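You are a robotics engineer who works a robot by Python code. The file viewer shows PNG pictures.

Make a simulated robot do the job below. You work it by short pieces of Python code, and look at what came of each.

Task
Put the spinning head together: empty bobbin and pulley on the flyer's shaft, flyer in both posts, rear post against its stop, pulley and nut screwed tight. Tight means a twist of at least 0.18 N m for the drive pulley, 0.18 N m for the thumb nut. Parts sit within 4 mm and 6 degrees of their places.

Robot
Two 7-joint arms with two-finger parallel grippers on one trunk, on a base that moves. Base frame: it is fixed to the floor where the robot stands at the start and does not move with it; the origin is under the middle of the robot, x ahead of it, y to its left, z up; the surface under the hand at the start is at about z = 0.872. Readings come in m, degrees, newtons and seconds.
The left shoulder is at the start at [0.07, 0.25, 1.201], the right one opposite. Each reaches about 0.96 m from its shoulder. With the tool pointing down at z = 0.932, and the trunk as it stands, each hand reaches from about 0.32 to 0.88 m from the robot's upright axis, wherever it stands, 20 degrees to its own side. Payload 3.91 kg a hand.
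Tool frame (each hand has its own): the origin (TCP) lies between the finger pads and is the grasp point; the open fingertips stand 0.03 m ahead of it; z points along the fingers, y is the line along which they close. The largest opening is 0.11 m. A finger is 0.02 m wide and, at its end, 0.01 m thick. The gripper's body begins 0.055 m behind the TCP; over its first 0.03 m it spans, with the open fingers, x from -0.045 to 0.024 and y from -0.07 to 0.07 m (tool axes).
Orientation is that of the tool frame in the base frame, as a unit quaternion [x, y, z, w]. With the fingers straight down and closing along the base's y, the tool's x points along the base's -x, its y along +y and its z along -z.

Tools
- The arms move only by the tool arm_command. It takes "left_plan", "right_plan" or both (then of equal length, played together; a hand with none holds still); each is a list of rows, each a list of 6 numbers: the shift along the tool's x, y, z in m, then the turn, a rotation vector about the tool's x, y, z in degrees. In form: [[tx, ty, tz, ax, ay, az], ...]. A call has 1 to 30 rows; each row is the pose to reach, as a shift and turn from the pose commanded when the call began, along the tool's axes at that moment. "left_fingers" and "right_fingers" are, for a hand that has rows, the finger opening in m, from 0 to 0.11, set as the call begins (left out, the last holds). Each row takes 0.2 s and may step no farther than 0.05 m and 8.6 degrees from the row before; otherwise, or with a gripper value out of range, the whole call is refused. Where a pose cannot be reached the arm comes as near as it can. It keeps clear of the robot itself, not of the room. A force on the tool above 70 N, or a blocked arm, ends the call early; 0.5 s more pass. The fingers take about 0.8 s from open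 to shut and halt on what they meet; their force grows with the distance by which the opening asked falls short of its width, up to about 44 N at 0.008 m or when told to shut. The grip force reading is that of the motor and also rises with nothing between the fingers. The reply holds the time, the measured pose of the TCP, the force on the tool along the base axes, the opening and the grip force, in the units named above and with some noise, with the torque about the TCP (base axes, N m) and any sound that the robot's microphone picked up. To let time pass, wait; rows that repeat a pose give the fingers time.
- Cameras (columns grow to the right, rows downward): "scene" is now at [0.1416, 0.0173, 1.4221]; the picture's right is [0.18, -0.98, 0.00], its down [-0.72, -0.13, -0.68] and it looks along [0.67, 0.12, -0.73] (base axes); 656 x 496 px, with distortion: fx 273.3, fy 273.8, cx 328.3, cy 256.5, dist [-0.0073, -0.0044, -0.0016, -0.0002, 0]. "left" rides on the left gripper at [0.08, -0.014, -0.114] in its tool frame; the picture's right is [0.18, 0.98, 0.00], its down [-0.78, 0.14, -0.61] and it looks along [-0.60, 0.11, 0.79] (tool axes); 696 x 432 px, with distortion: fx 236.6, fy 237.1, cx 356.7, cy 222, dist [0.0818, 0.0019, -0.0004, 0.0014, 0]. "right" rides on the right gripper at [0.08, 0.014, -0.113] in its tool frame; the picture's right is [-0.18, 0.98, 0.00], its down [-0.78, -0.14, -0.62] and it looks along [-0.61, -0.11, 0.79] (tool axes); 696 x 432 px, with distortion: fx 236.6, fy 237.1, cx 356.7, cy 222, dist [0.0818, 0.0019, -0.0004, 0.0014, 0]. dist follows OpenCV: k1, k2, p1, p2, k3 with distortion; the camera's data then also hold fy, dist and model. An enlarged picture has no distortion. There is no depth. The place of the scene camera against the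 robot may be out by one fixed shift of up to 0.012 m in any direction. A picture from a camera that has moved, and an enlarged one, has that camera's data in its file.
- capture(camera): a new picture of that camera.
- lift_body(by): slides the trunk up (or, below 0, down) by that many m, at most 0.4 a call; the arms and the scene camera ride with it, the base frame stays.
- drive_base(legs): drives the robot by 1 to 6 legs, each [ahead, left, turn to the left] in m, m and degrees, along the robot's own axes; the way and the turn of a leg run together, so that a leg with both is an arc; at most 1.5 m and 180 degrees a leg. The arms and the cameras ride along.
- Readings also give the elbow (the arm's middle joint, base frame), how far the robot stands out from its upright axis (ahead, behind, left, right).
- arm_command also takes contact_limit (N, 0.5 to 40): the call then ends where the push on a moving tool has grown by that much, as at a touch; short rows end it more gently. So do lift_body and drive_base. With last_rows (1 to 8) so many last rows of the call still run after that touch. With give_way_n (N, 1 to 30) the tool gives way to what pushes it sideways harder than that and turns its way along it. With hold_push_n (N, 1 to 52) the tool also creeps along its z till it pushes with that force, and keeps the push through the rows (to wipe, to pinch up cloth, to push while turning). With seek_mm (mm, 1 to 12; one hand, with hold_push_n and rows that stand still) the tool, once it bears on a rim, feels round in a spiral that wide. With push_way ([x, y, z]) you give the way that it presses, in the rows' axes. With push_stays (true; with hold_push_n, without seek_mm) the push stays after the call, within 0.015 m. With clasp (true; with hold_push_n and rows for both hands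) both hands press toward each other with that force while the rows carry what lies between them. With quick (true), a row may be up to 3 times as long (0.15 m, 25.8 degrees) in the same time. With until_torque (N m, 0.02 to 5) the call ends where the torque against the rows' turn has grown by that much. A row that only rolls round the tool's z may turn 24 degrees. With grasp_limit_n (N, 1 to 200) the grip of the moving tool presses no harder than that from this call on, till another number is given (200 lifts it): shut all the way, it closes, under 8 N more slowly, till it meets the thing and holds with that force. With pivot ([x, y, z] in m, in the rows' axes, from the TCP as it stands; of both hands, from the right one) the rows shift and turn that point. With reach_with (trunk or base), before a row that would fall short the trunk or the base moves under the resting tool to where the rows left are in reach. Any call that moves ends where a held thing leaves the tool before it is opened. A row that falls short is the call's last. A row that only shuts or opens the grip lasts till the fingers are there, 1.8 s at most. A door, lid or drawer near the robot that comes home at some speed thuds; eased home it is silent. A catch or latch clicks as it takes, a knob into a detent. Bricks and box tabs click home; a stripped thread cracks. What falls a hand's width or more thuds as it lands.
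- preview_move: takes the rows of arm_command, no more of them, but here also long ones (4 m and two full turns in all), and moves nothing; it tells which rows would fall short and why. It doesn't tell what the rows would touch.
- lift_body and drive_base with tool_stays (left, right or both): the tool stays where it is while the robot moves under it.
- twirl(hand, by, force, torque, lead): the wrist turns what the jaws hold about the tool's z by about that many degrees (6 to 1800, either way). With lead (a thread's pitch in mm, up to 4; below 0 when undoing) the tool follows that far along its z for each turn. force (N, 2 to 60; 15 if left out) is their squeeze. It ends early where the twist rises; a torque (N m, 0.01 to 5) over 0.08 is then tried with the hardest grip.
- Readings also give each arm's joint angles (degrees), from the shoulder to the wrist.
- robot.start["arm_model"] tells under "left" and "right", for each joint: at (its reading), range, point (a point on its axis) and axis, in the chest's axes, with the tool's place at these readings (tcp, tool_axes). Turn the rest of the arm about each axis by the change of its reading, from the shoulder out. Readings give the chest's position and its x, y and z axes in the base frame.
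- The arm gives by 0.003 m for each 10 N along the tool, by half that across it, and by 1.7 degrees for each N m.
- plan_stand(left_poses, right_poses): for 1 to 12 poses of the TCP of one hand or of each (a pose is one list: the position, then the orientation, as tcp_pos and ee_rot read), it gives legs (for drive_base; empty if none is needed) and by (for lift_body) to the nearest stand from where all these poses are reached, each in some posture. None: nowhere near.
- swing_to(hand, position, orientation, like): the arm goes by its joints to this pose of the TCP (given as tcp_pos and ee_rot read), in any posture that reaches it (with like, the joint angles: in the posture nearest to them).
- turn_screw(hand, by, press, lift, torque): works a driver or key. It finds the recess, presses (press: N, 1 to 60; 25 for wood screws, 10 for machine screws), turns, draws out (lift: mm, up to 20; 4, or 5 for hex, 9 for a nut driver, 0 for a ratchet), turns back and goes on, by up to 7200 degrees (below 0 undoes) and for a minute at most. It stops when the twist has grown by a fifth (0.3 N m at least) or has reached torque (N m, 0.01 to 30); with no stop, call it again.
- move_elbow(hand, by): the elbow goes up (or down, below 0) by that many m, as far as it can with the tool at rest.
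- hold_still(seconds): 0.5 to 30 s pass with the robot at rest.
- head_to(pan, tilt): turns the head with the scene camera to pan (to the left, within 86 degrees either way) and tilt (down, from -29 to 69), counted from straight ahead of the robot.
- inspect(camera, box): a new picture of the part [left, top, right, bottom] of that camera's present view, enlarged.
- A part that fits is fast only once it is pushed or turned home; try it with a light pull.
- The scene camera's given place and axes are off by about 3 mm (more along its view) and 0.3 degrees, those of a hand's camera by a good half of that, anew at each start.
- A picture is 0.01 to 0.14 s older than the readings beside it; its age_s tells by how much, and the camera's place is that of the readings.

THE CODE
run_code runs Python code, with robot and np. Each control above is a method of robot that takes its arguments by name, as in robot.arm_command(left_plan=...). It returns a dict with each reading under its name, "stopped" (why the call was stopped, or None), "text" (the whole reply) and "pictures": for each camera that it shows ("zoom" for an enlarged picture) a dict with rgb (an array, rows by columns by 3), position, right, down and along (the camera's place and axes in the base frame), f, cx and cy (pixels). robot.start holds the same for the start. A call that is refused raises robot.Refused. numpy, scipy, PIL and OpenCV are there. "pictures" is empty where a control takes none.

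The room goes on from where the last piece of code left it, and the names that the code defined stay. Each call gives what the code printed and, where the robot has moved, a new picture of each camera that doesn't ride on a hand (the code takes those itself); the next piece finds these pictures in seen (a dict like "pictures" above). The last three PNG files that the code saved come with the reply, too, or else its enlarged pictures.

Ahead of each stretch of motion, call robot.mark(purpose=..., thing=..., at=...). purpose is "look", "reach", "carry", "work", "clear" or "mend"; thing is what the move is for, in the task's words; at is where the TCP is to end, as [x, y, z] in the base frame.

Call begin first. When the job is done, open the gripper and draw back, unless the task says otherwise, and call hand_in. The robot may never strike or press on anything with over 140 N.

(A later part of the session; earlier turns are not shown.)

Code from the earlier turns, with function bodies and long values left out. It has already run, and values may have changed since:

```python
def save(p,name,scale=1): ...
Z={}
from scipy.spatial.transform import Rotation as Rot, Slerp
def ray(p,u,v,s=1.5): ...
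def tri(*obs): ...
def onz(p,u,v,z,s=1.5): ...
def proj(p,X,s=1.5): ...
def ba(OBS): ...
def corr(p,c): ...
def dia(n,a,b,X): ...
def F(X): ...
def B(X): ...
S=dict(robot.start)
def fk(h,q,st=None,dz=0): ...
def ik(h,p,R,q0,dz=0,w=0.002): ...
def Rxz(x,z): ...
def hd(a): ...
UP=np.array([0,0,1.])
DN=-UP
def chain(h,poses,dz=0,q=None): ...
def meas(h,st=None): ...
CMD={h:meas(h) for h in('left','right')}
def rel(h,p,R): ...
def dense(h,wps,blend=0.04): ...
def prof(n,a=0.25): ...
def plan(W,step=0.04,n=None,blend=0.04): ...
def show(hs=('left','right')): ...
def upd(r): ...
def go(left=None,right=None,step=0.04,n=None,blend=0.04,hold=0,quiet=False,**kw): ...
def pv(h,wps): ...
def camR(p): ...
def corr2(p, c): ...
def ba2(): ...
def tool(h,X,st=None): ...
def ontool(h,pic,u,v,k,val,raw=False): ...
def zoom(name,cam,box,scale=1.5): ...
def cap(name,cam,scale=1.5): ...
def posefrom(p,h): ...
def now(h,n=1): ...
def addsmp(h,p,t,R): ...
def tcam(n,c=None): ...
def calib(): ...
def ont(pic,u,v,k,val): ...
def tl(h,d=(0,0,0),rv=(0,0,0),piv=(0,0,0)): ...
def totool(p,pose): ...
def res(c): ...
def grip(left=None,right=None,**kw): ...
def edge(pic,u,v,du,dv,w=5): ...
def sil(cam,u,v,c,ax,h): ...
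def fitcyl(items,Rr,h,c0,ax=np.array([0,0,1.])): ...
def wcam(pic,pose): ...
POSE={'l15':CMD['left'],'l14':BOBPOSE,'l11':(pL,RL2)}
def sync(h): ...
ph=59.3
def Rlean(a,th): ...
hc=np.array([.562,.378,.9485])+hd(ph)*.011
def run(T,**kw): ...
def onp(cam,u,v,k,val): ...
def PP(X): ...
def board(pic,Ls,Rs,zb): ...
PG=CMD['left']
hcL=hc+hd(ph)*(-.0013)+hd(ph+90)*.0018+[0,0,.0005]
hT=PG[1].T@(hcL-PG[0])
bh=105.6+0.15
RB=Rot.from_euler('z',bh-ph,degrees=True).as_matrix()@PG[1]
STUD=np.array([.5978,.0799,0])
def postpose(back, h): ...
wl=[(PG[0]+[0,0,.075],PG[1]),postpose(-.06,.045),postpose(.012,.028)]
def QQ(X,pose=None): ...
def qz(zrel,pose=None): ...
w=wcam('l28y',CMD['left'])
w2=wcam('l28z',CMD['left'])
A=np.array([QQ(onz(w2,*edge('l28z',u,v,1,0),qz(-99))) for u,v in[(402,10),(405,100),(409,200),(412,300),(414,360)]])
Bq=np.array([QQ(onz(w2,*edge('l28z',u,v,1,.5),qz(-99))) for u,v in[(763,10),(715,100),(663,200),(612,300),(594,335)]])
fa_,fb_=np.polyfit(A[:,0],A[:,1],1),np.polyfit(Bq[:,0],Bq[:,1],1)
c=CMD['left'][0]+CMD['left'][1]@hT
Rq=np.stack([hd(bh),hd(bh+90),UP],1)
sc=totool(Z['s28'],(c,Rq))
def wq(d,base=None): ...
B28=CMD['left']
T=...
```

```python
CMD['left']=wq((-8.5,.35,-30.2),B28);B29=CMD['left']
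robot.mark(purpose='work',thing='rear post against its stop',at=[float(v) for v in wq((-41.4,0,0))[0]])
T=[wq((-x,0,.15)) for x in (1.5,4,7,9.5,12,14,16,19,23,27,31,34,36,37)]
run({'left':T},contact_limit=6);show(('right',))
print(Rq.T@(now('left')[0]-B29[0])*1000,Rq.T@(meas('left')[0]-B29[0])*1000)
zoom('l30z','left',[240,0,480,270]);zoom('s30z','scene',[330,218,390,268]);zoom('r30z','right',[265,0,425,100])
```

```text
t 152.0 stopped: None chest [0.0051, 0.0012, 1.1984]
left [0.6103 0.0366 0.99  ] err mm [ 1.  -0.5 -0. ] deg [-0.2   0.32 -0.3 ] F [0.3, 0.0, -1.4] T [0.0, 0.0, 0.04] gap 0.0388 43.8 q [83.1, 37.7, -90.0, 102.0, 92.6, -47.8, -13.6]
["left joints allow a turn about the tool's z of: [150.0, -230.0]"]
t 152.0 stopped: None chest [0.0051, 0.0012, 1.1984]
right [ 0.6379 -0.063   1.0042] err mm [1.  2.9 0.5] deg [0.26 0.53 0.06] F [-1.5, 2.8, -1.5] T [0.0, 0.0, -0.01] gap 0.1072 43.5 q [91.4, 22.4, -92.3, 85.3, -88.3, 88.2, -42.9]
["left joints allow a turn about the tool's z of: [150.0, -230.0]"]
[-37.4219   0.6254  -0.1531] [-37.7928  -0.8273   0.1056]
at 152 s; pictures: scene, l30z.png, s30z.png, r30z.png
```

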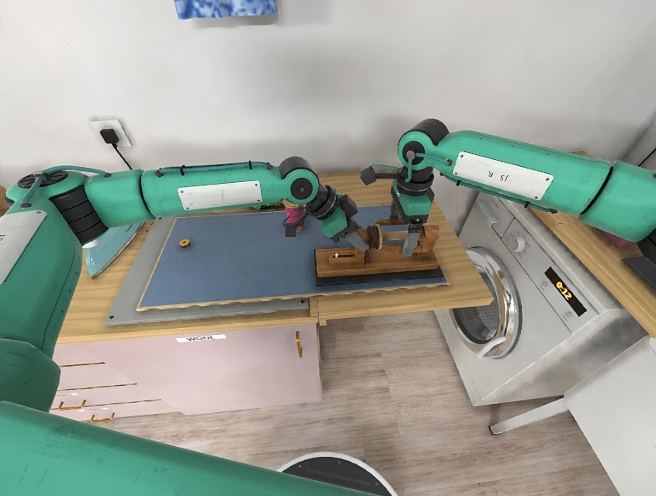

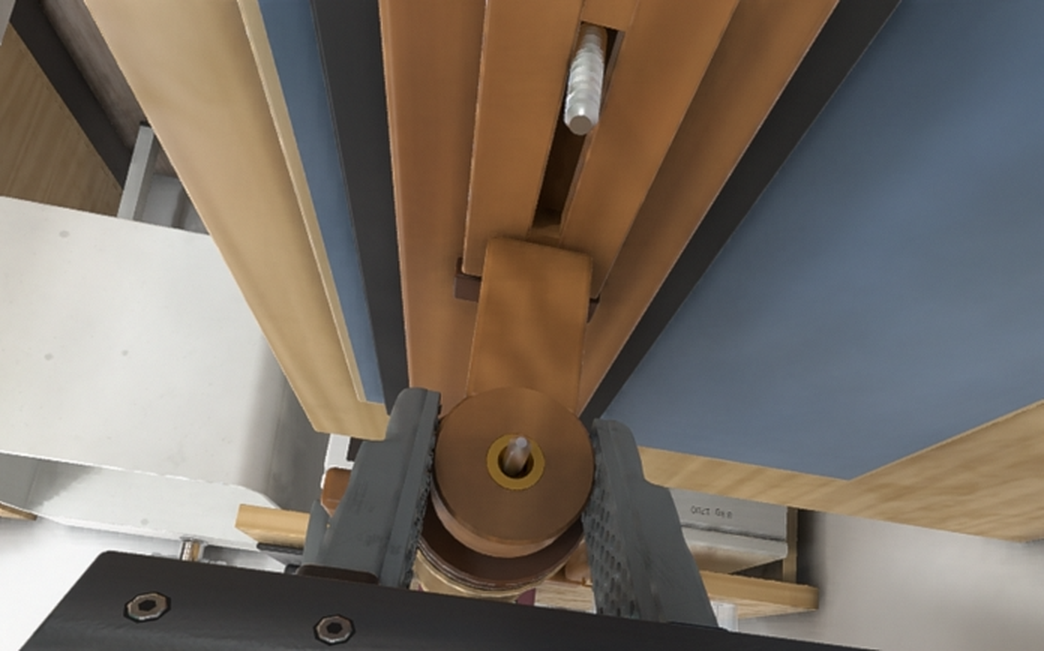

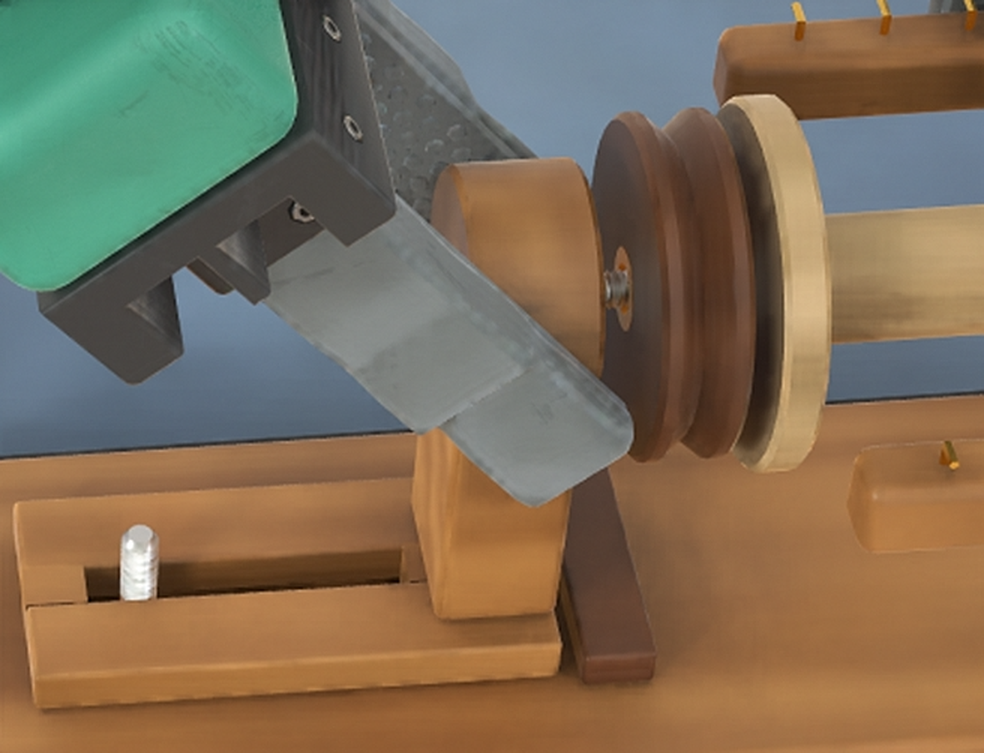

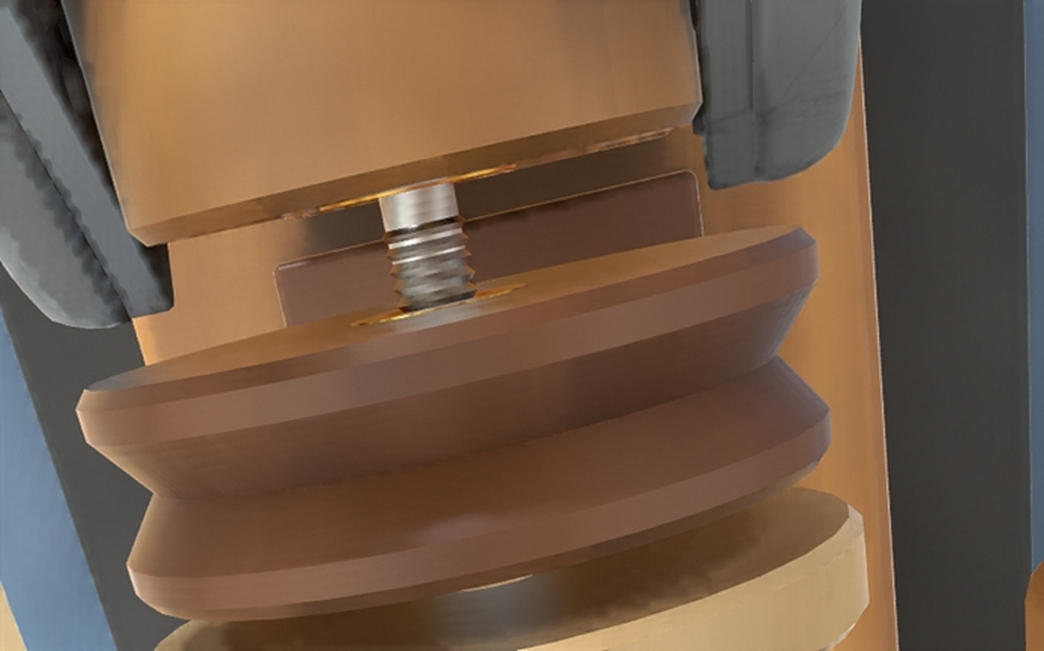

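```python
B30=CMD['left']
T=[wq((-x,0,-.2)) for x in (1,2,2.8,3.4,3.9,4.2,4.2,4.2,4.2)]
run({'left':T});show(('right',))
zoom('l31z','left',[240,0,480,270]);zoom('s31z','scene',[330,218,390,268]);zoom('r31z','right',[265,0,425,100])
```

```text
t 153.8 stopped: None chest [0.005, 0.0015, 1.1984]
left [0.6114 0.0335 0.9899] err mm [1.  0.4 0.1] deg [ 0.04  0.46 -0.26] F [-1.3, 2.7, -0.2] T [0.05, 0.0, 0.05] gap 0.0388 43.6 q [83.2, 37.2, -90.0, 101.7, 92.4, -47.9, -13.3]
["left joints allow a turn about the tool's z of: [150.0, -230.0]"]
t 153.8 stopped: None chest [0.005, 0.0015, 1.1984]
right [ 0.6379 -0.063   1.0042] err mm [1.  2.9 0.5] deg [0.19 0.43 0.06] F [-0.2, 1.0, -0.4] T [0.0, 0.0, -0.07] gap 0.1072 44.2 q [91.4, 22.4, -92.3, 85.3, -88.3, 88.2, -42.8]
["left joints allow a turn about the tool's z of: [150.0, -230.0]"]
at 154 s; pictures: scene, l31z.png, s31z.png, r31z.png
```

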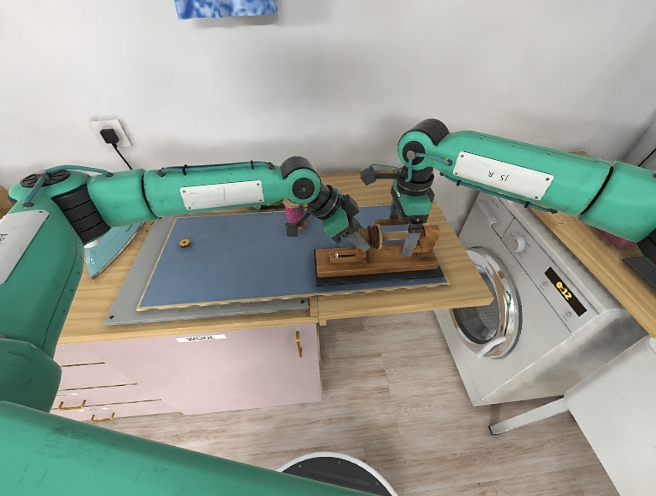

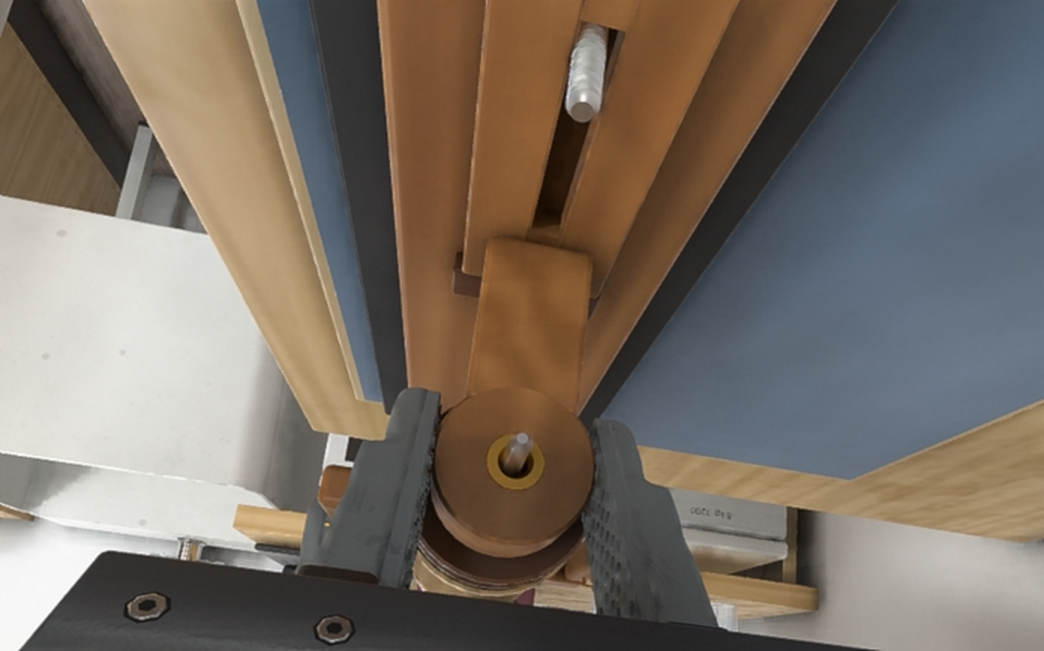

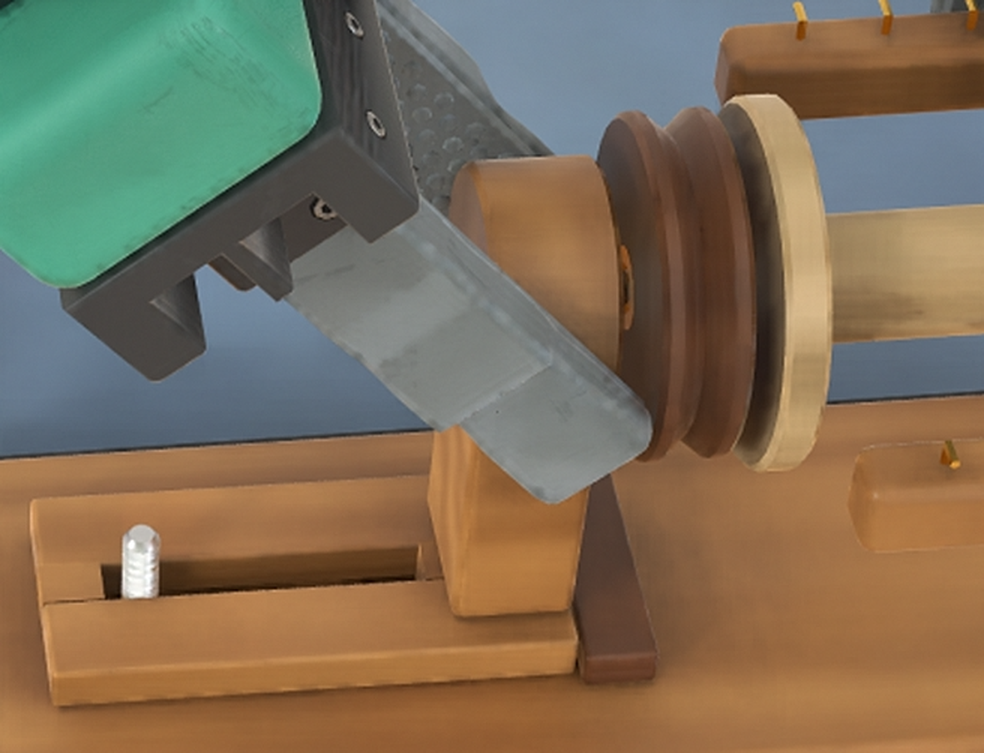

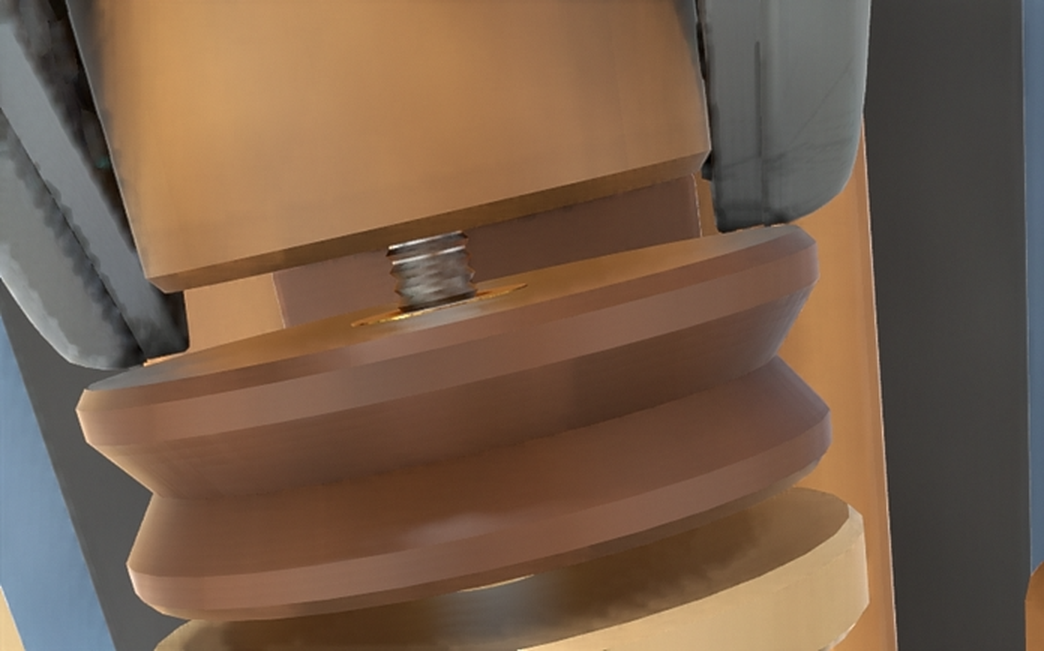

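```python
zoom('s31y','scene',[356,251,376,266]);zoom('l31y','left',[315,95,415,157])
```

```text
at 154 s; pictures: s31y.png, l31y.png
```

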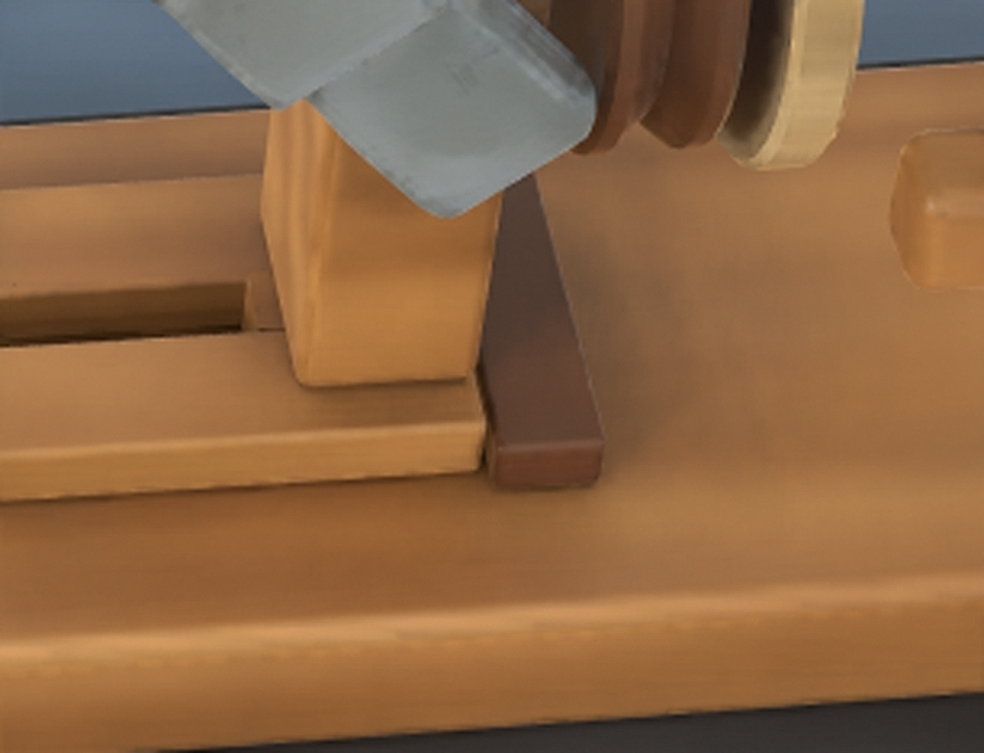

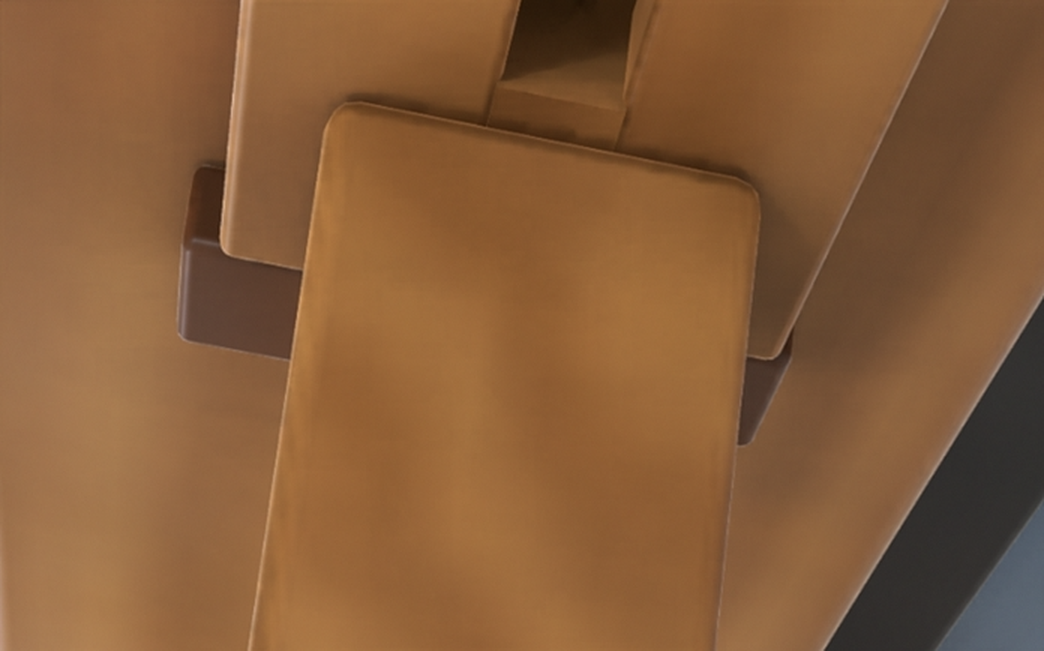

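```python
go(left=[wq((-1.0,0,-.2))],right=[tl('right',(-.7,0,0))],n=3,hold=2)
zoom('s32y','scene',[356,251,376,266]);zoom('r32z','right',[265,0,425,100]);zoom('s32f','scene',[412,224,436,244])
```

```text
t 155.4 stopped: None chest [0.0047, 0.0019, 1.1984]
left [0.6115 0.0333 0.9899] err mm [0.8 1.2 0.3] deg [ 0.06  0.31 -0.2 ] F [-2.3, 5.1, -0.7] T [0.1, 0.01, 0.07] gap 0.0388 43.7 q [83.2, 37.1, -90.0, 101.6, 92.4, -48.0, -13.3]
right [ 0.638  -0.063   1.0042] err mm [0.9 3.6 0.5] deg [0.19 0.43 0.06] F [-2.1, 2.8, 1.5] T [-0.01, -0.01, -0.08] gap 0.1072 43.6 q [91.4, 22.5, -92.3, 85.2, -88.3, 88.2, -42.9]
["left joints allow a turn about the tool's z of: [150.0, -230.0]", "right joints allow a turn about the tool's z of: [210.0, -120.0]"]
at 155 s; pictures: scene, s32y.png, r32z.png, s32f.png
```

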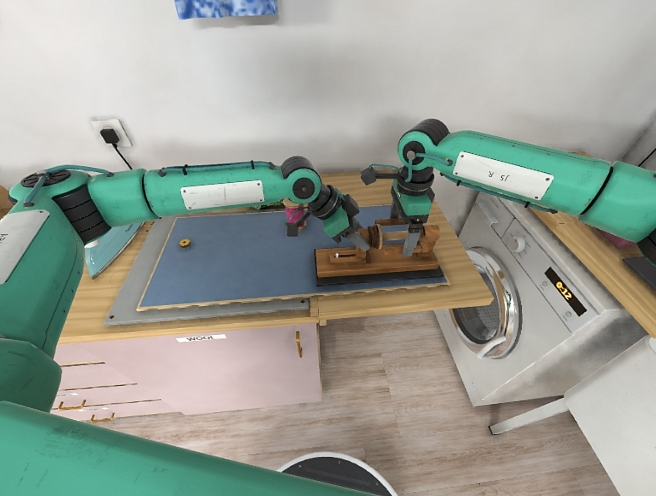

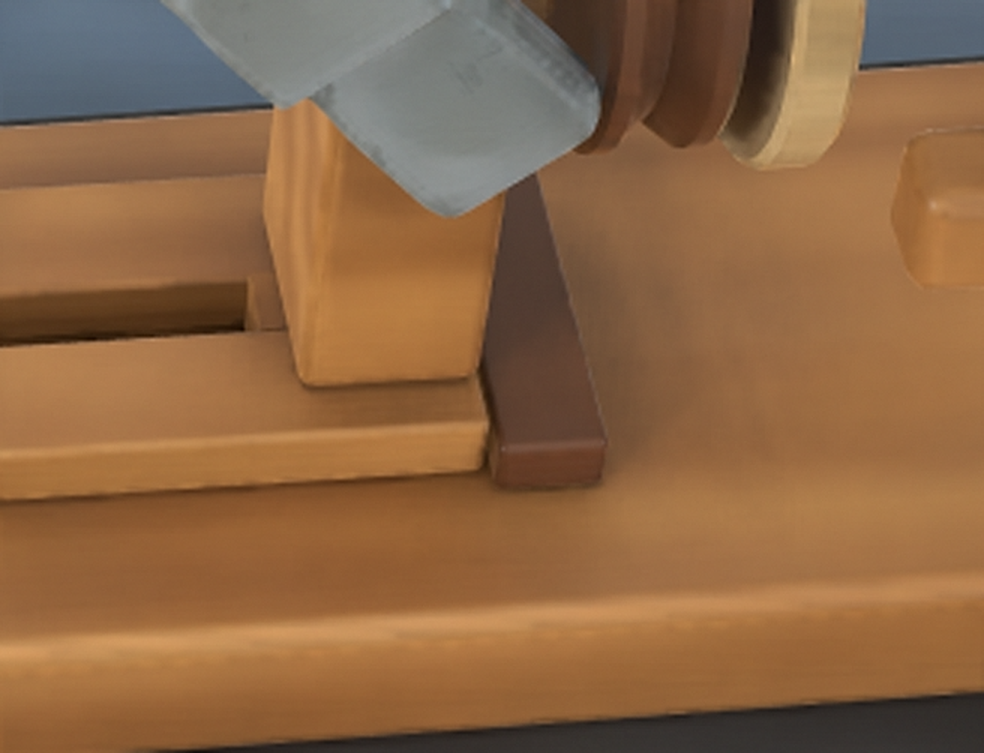

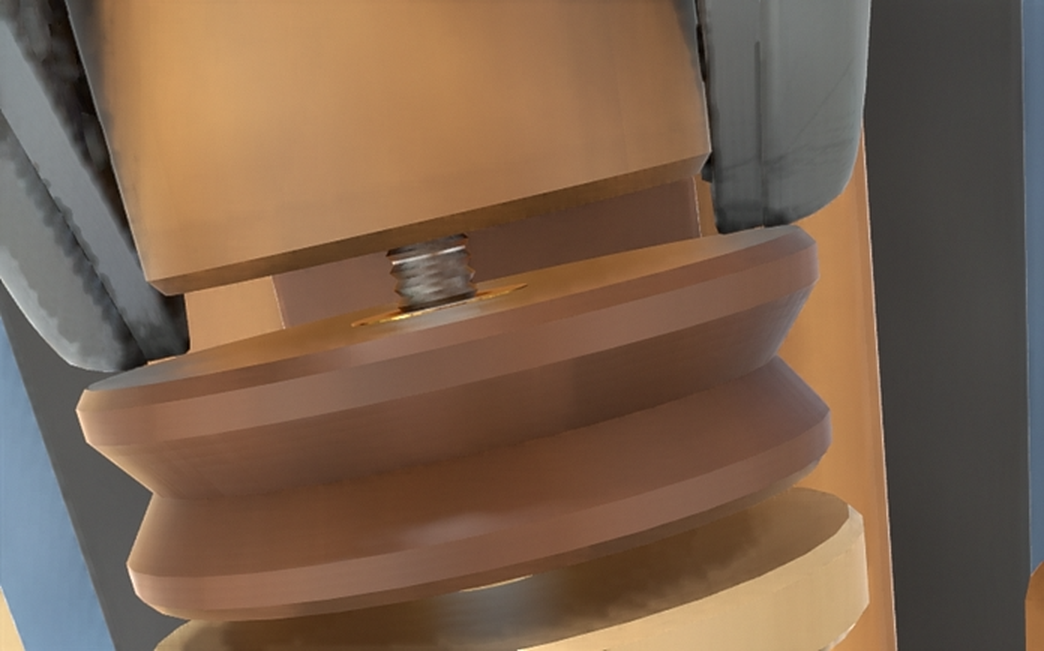

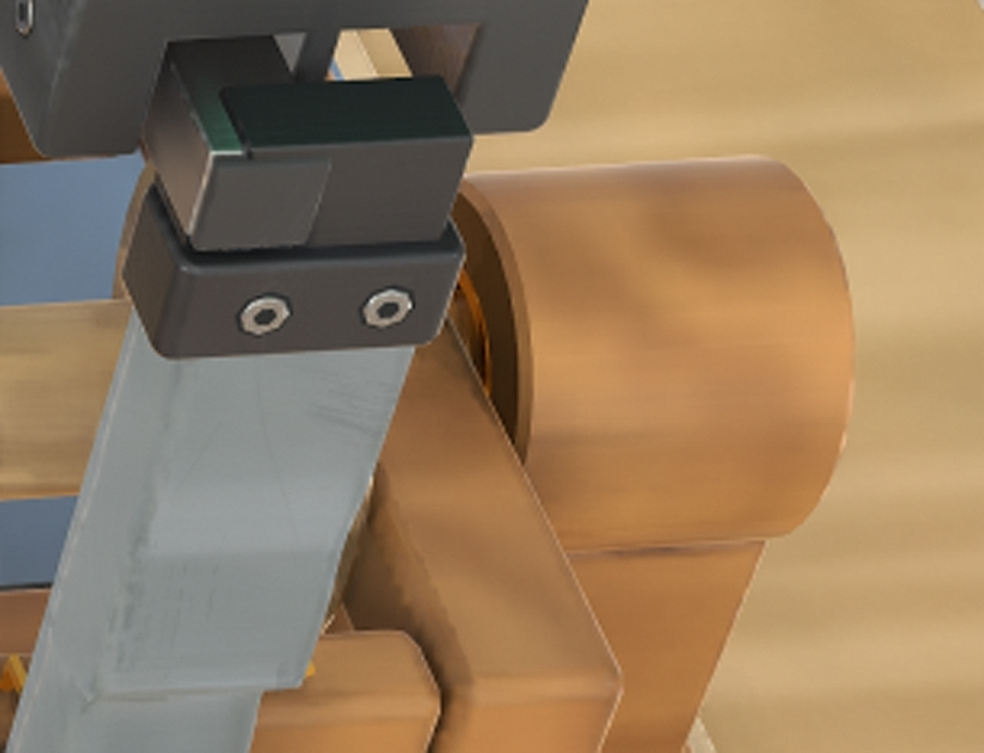

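```python
rv=CMD['left'][1].T@Rq[:,1]*0.75
go(left=[tl('left',CMD['left'][1].T@Rq[:,0]*0.2,rv,hT)],n=3,hold=3)
zoom('s33y','scene',[356,251,376,266]);zoom('r33z','right',[265,0,425,100]);zoom('s33z','scene',[330,218,390,268])
```

```text
t 156.7 stopped: None chest [0.0047, 0.002, 1.1984]
left [0.6112 0.0334 0.9898] err mm [0.6 1.1 0.2] deg [ 0.38  0.22 -0.12] F [-0.8, 5.0, -0.5] T [0.22, 0.01, 0.02] gap 0.0388 44.1 q [83.0, 37.3, -89.9, 101.9, 92.0, -47.5, -13.1]
["left joints allow a turn about the tool's z of: [150.0, -230.0]"]
at 157 s; pictures: scene, s33y.png, r33z.png, s33z.png
```

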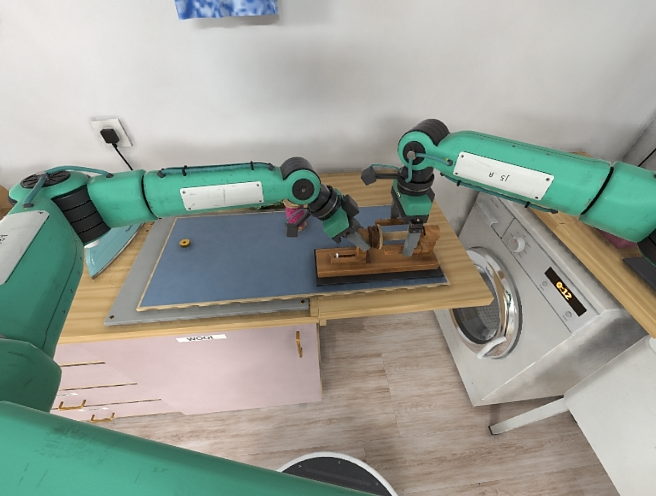

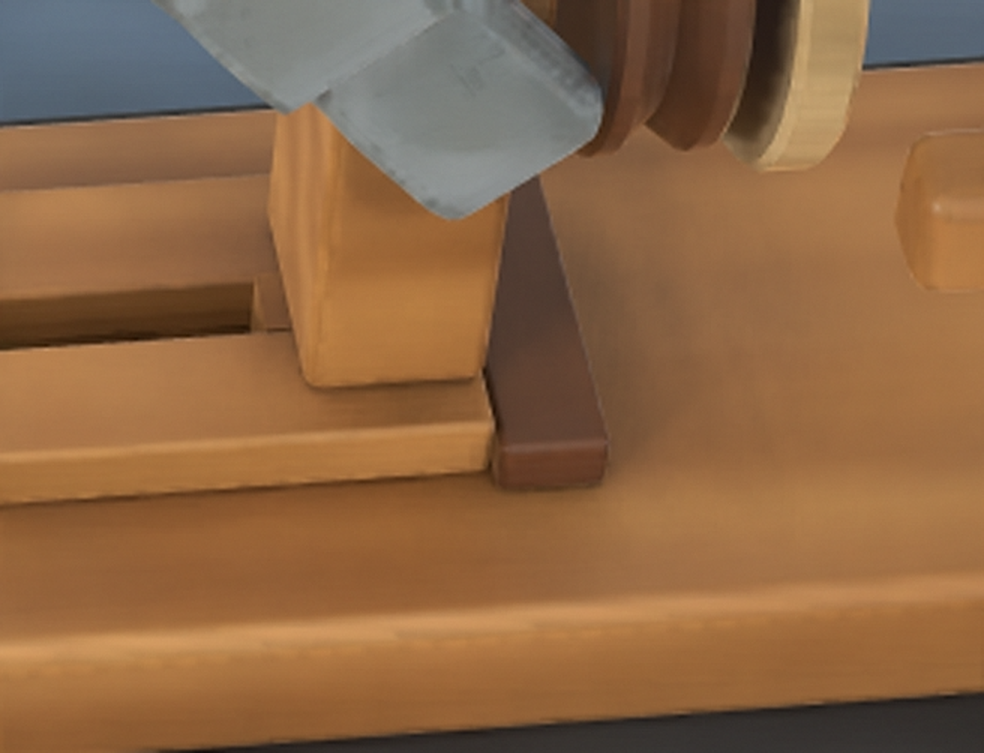

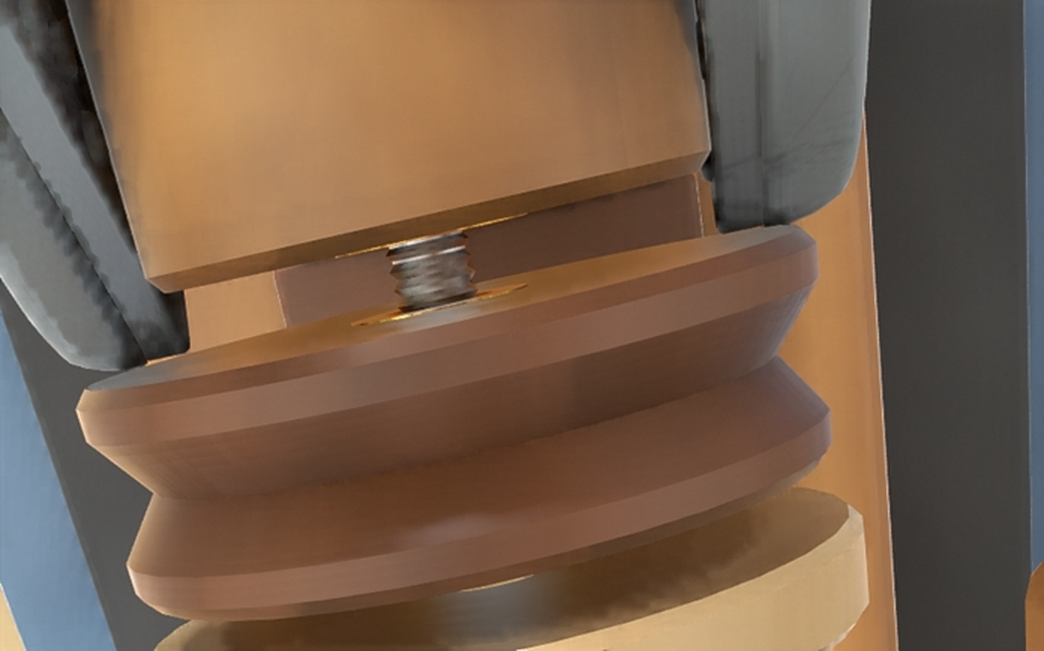

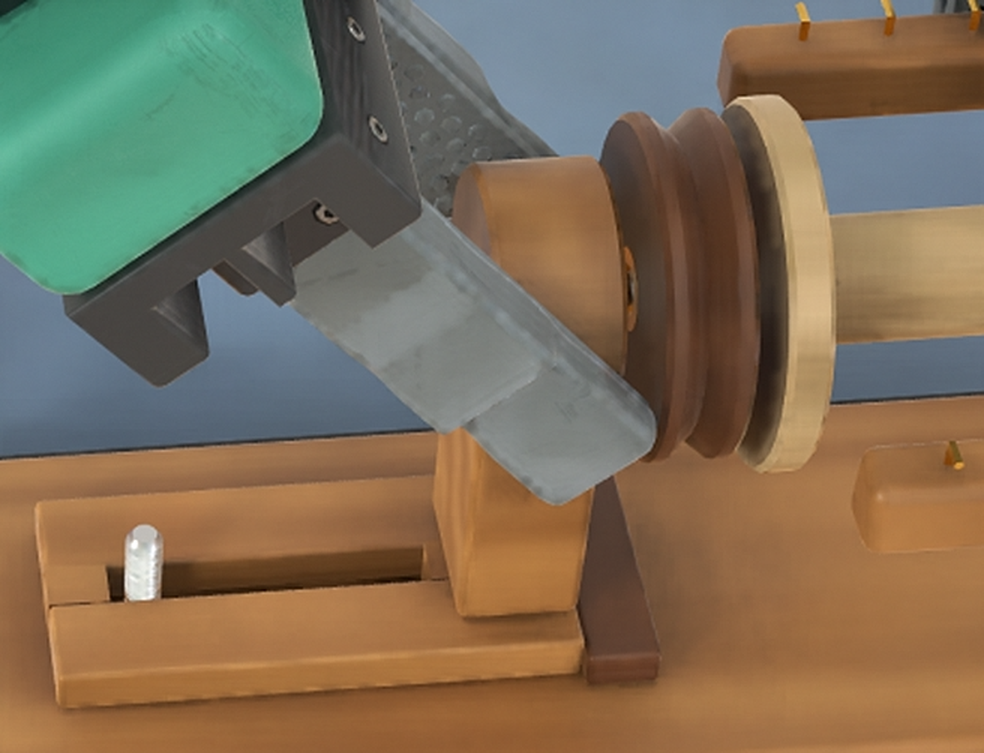

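```python
for uv in [(188,312),(120,410),(80,478),(826,410),(880,515),(922,598)]: print('finger outer',ont('l15',*uv,0,9.5))
robot.mark(purpose='clear',thing='rear post and flyer',at=[.54,-.22,1.15])
go(left=[wq((.9,0,0))],right=[tl('right',(.9,0,0))],n=2,hold=2,left_fingers=0.048,right_fingers=0.11)
pl0,Rl0=CMD['left'];pr0,Rr0=CMD['right']
RN=Rxz(hd(170),DN);NUT=np.array([.5975,.4995,.9105])
wl=[(pl0-Rl0[:,2]*.075,Rl0),(NUT+[0,-.03,.115],Rxz(hd(166),DN)),(NUT+[0,0,.035],RN)]
wr=[(pr0+[0,0,.08],Rr0),(np.array([.54,-.22,1.15]),Rxz(hd(125),DN))]
robot.mark(purpose='reach',thing='thumb nut',at=[float(v) for v in NUT])
go(left=wl,right=wr,step=.032,blend=.04)
zoom('l34','left',[240,90,480,279]);zoom('s34y','scene',[356,251,376,266]);zoom('s34','scene',[310,195,450,300])
```

```text
finger outer [  9.5    -51.1033   0.2897]
finger outer [  9.5    -51.7258 -25.7814]
finger outer [  9.5    -51.3255 -39.2151]
finger outer [ 9.5    51.8885  0.8653]
finger outer [  9.5     51.789  -25.0413]
finger outer [  9.5     51.6287 -40.6766]
t 158.8 stopped: None chest [0.0052, 0.0014, 1.1984]
left [0.6115 0.0336 0.9897] err mm [1.1 0.4 0.1] deg [ 0.09  0.44 -0.13] F [-1.6, 3.6, -0.1] T [0.07, 0.03, 0.01] gap 0.0476 0.0 q [82.7, 37.5, -89.7, 101.9, 92.3, -47.3, -13.4]
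right [ 0.6368 -0.0617  1.0039] err mm [-0.1  4.   0.2] deg [ 0.    0.57 -0.03] F [0.0, -0.1, -0.6] T [-0.02, 0.04, 0.02] gap 0.1098 0.1 q [91.3, 22.3, -92.4, 85.2, -88.3, 88.3, -42.8]
["left joints allow a turn about the tool's z of: [150.0, -190.0]", "right joints allow a turn about the tool's z of: [210.0, -120.0]"]
t 164.1 stopped: None chest [0.0044, 0.0007, 1.1985]
left [0.5971 0.5001 0.9444] err mm [-0.4  0.6 -1.1] deg [0.12 0.1  0.13] F [0.1, -0.1, 0.8] T [0.01, 0.02, 0.01] gap 0.0476 0.0 q [90.2, 66.9, -99.4, 87.8, 90.2, -80.7, 11.0]
right [ 0.5436 -0.2166  1.1494] err mm [ 3.6  3.4 -0.6] deg [ 0.01  0.51 -0.18] F [0.4, 0.1, 0.1] T [-0.03, 0.0, 0.02] gap 0.1098 0.0 q [102.2, 46.6, -83.9, 106.8, -77.2, 101.9, -62.9]
["left joints allow a turn about the tool's z of: [180.0, -160.0]", "right joints allow a turn about the tool's z of: [240.0, -110.0]"]
at 164 s; pictures: scene, l34.png, s34y.png, s34.png
```

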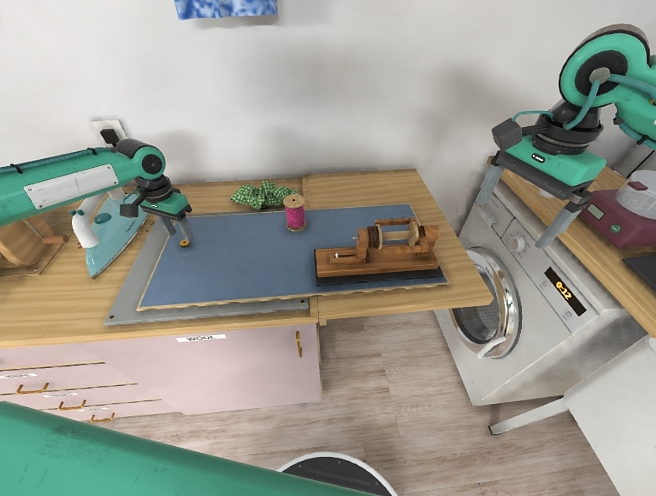

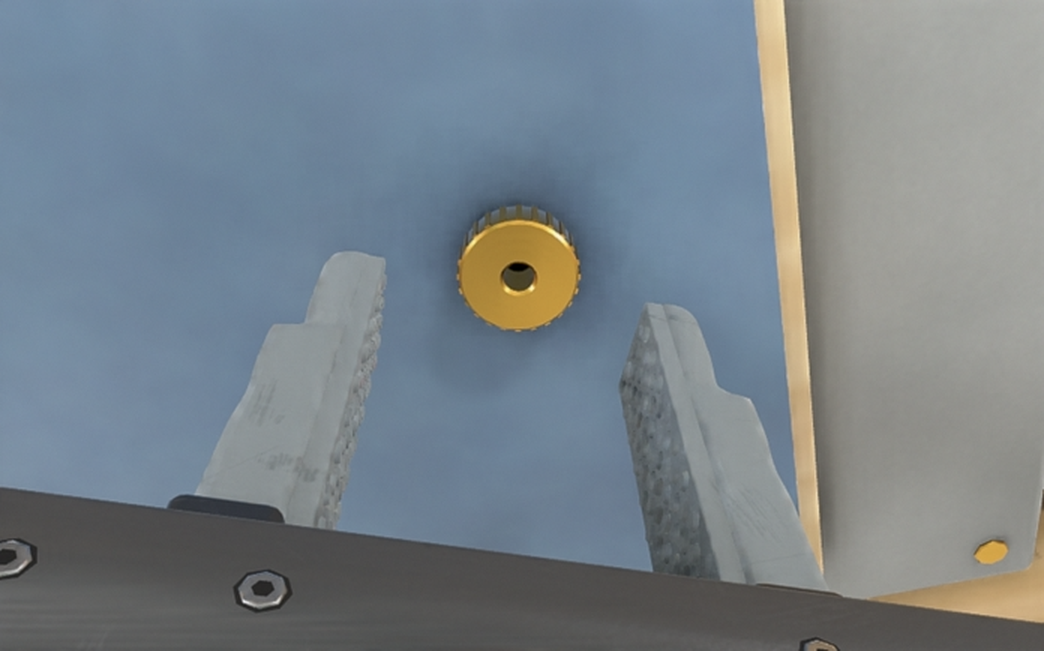

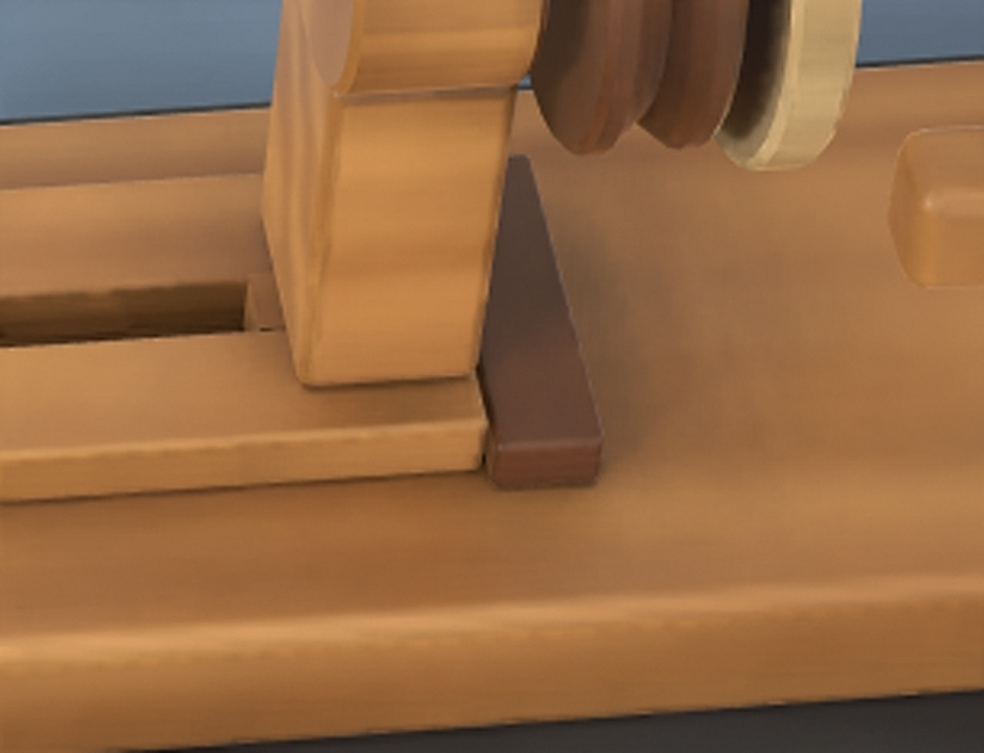

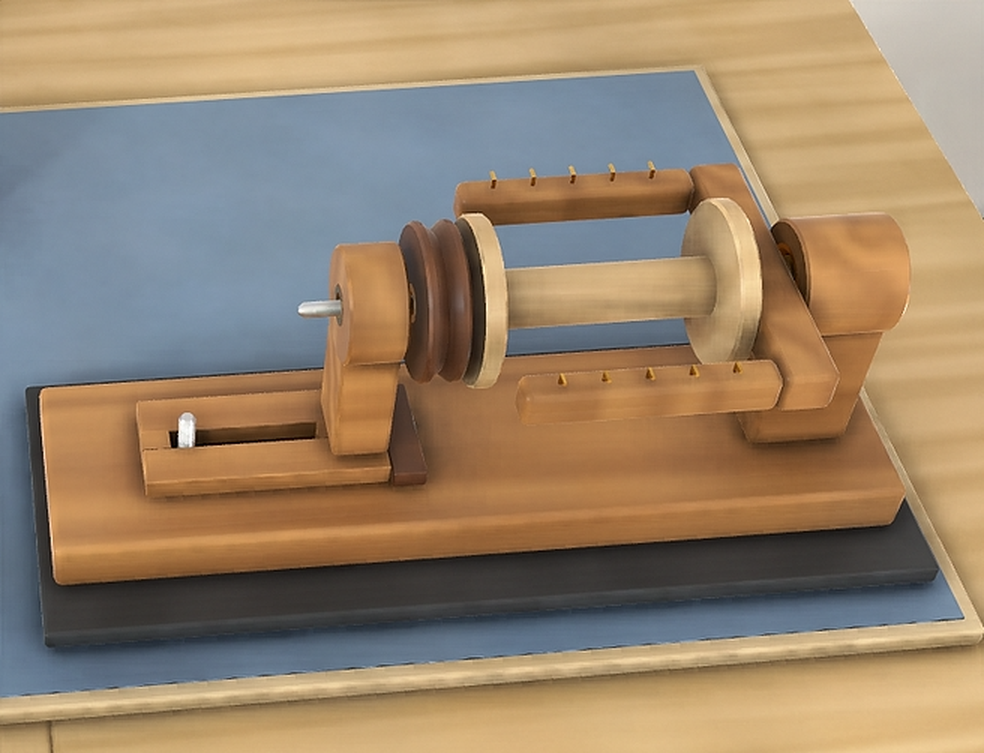

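```python
b=ont('l34',519,278,2,55);print(b,now('left')[0],np.linalg.norm(ont('l34',457,275,2,56)-ont('l34',581,275,2,56)))
P34=CMD['left']
go(left=[tl('left',(b[0],b[1],17)),tl('left',(b[0],b[1],33.5))],n=8,blend=.01,contact_limit=2.5,left_fingers=0.04)
zoom('l35','left',[290,140,430,250])
if not S['stopped']:
    grip(left=0.0,grasp_limit_n=25)
    zoom('l36','left',[290,140,430,250]);zoom('s36','scene',[160,215,210,255])
```

```text
[-2.1468  2.6162 55.    ] [0.5962 0.4986 0.9441] 27.283662979810398
t 166.3 stopped: None chest [0.0045, 0.0007, 1.1985]
left [0.6019 0.5    0.9109] err mm [ 1.8 -1.7 -1.1] deg [0.12 0.1  0.13] F [-0.2, -0.4, -0.1] T [0.0, 0.01, 0.0] gap 0.0399 0.1 q [86.9, 65.7, -99.7, 85.8, 89.5, -77.3, 10.3]
["left joints allow a turn about the tool's z of: [180.0, -160.0]"]
t 167.6 stopped: None chest [0.0045, 0.0006, 1.1985]
left [0.602  0.5002 0.911 ] err mm [ 1.9 -1.5 -1. ] deg [-0.09  0.24  0.13] F [0.1, 0.2, 0.5] T [-0.03, 0.0, 0.0] gap 0.0248 26.3 q [86.8, 65.6, -99.5, 85.5, 89.7, -77.6, 10.1]
["left joints allow a turn about the tool's z of: [180.0, -160.0]"]
at 168 s; pictures: scene, l35.png, l36.png, s36.png
```

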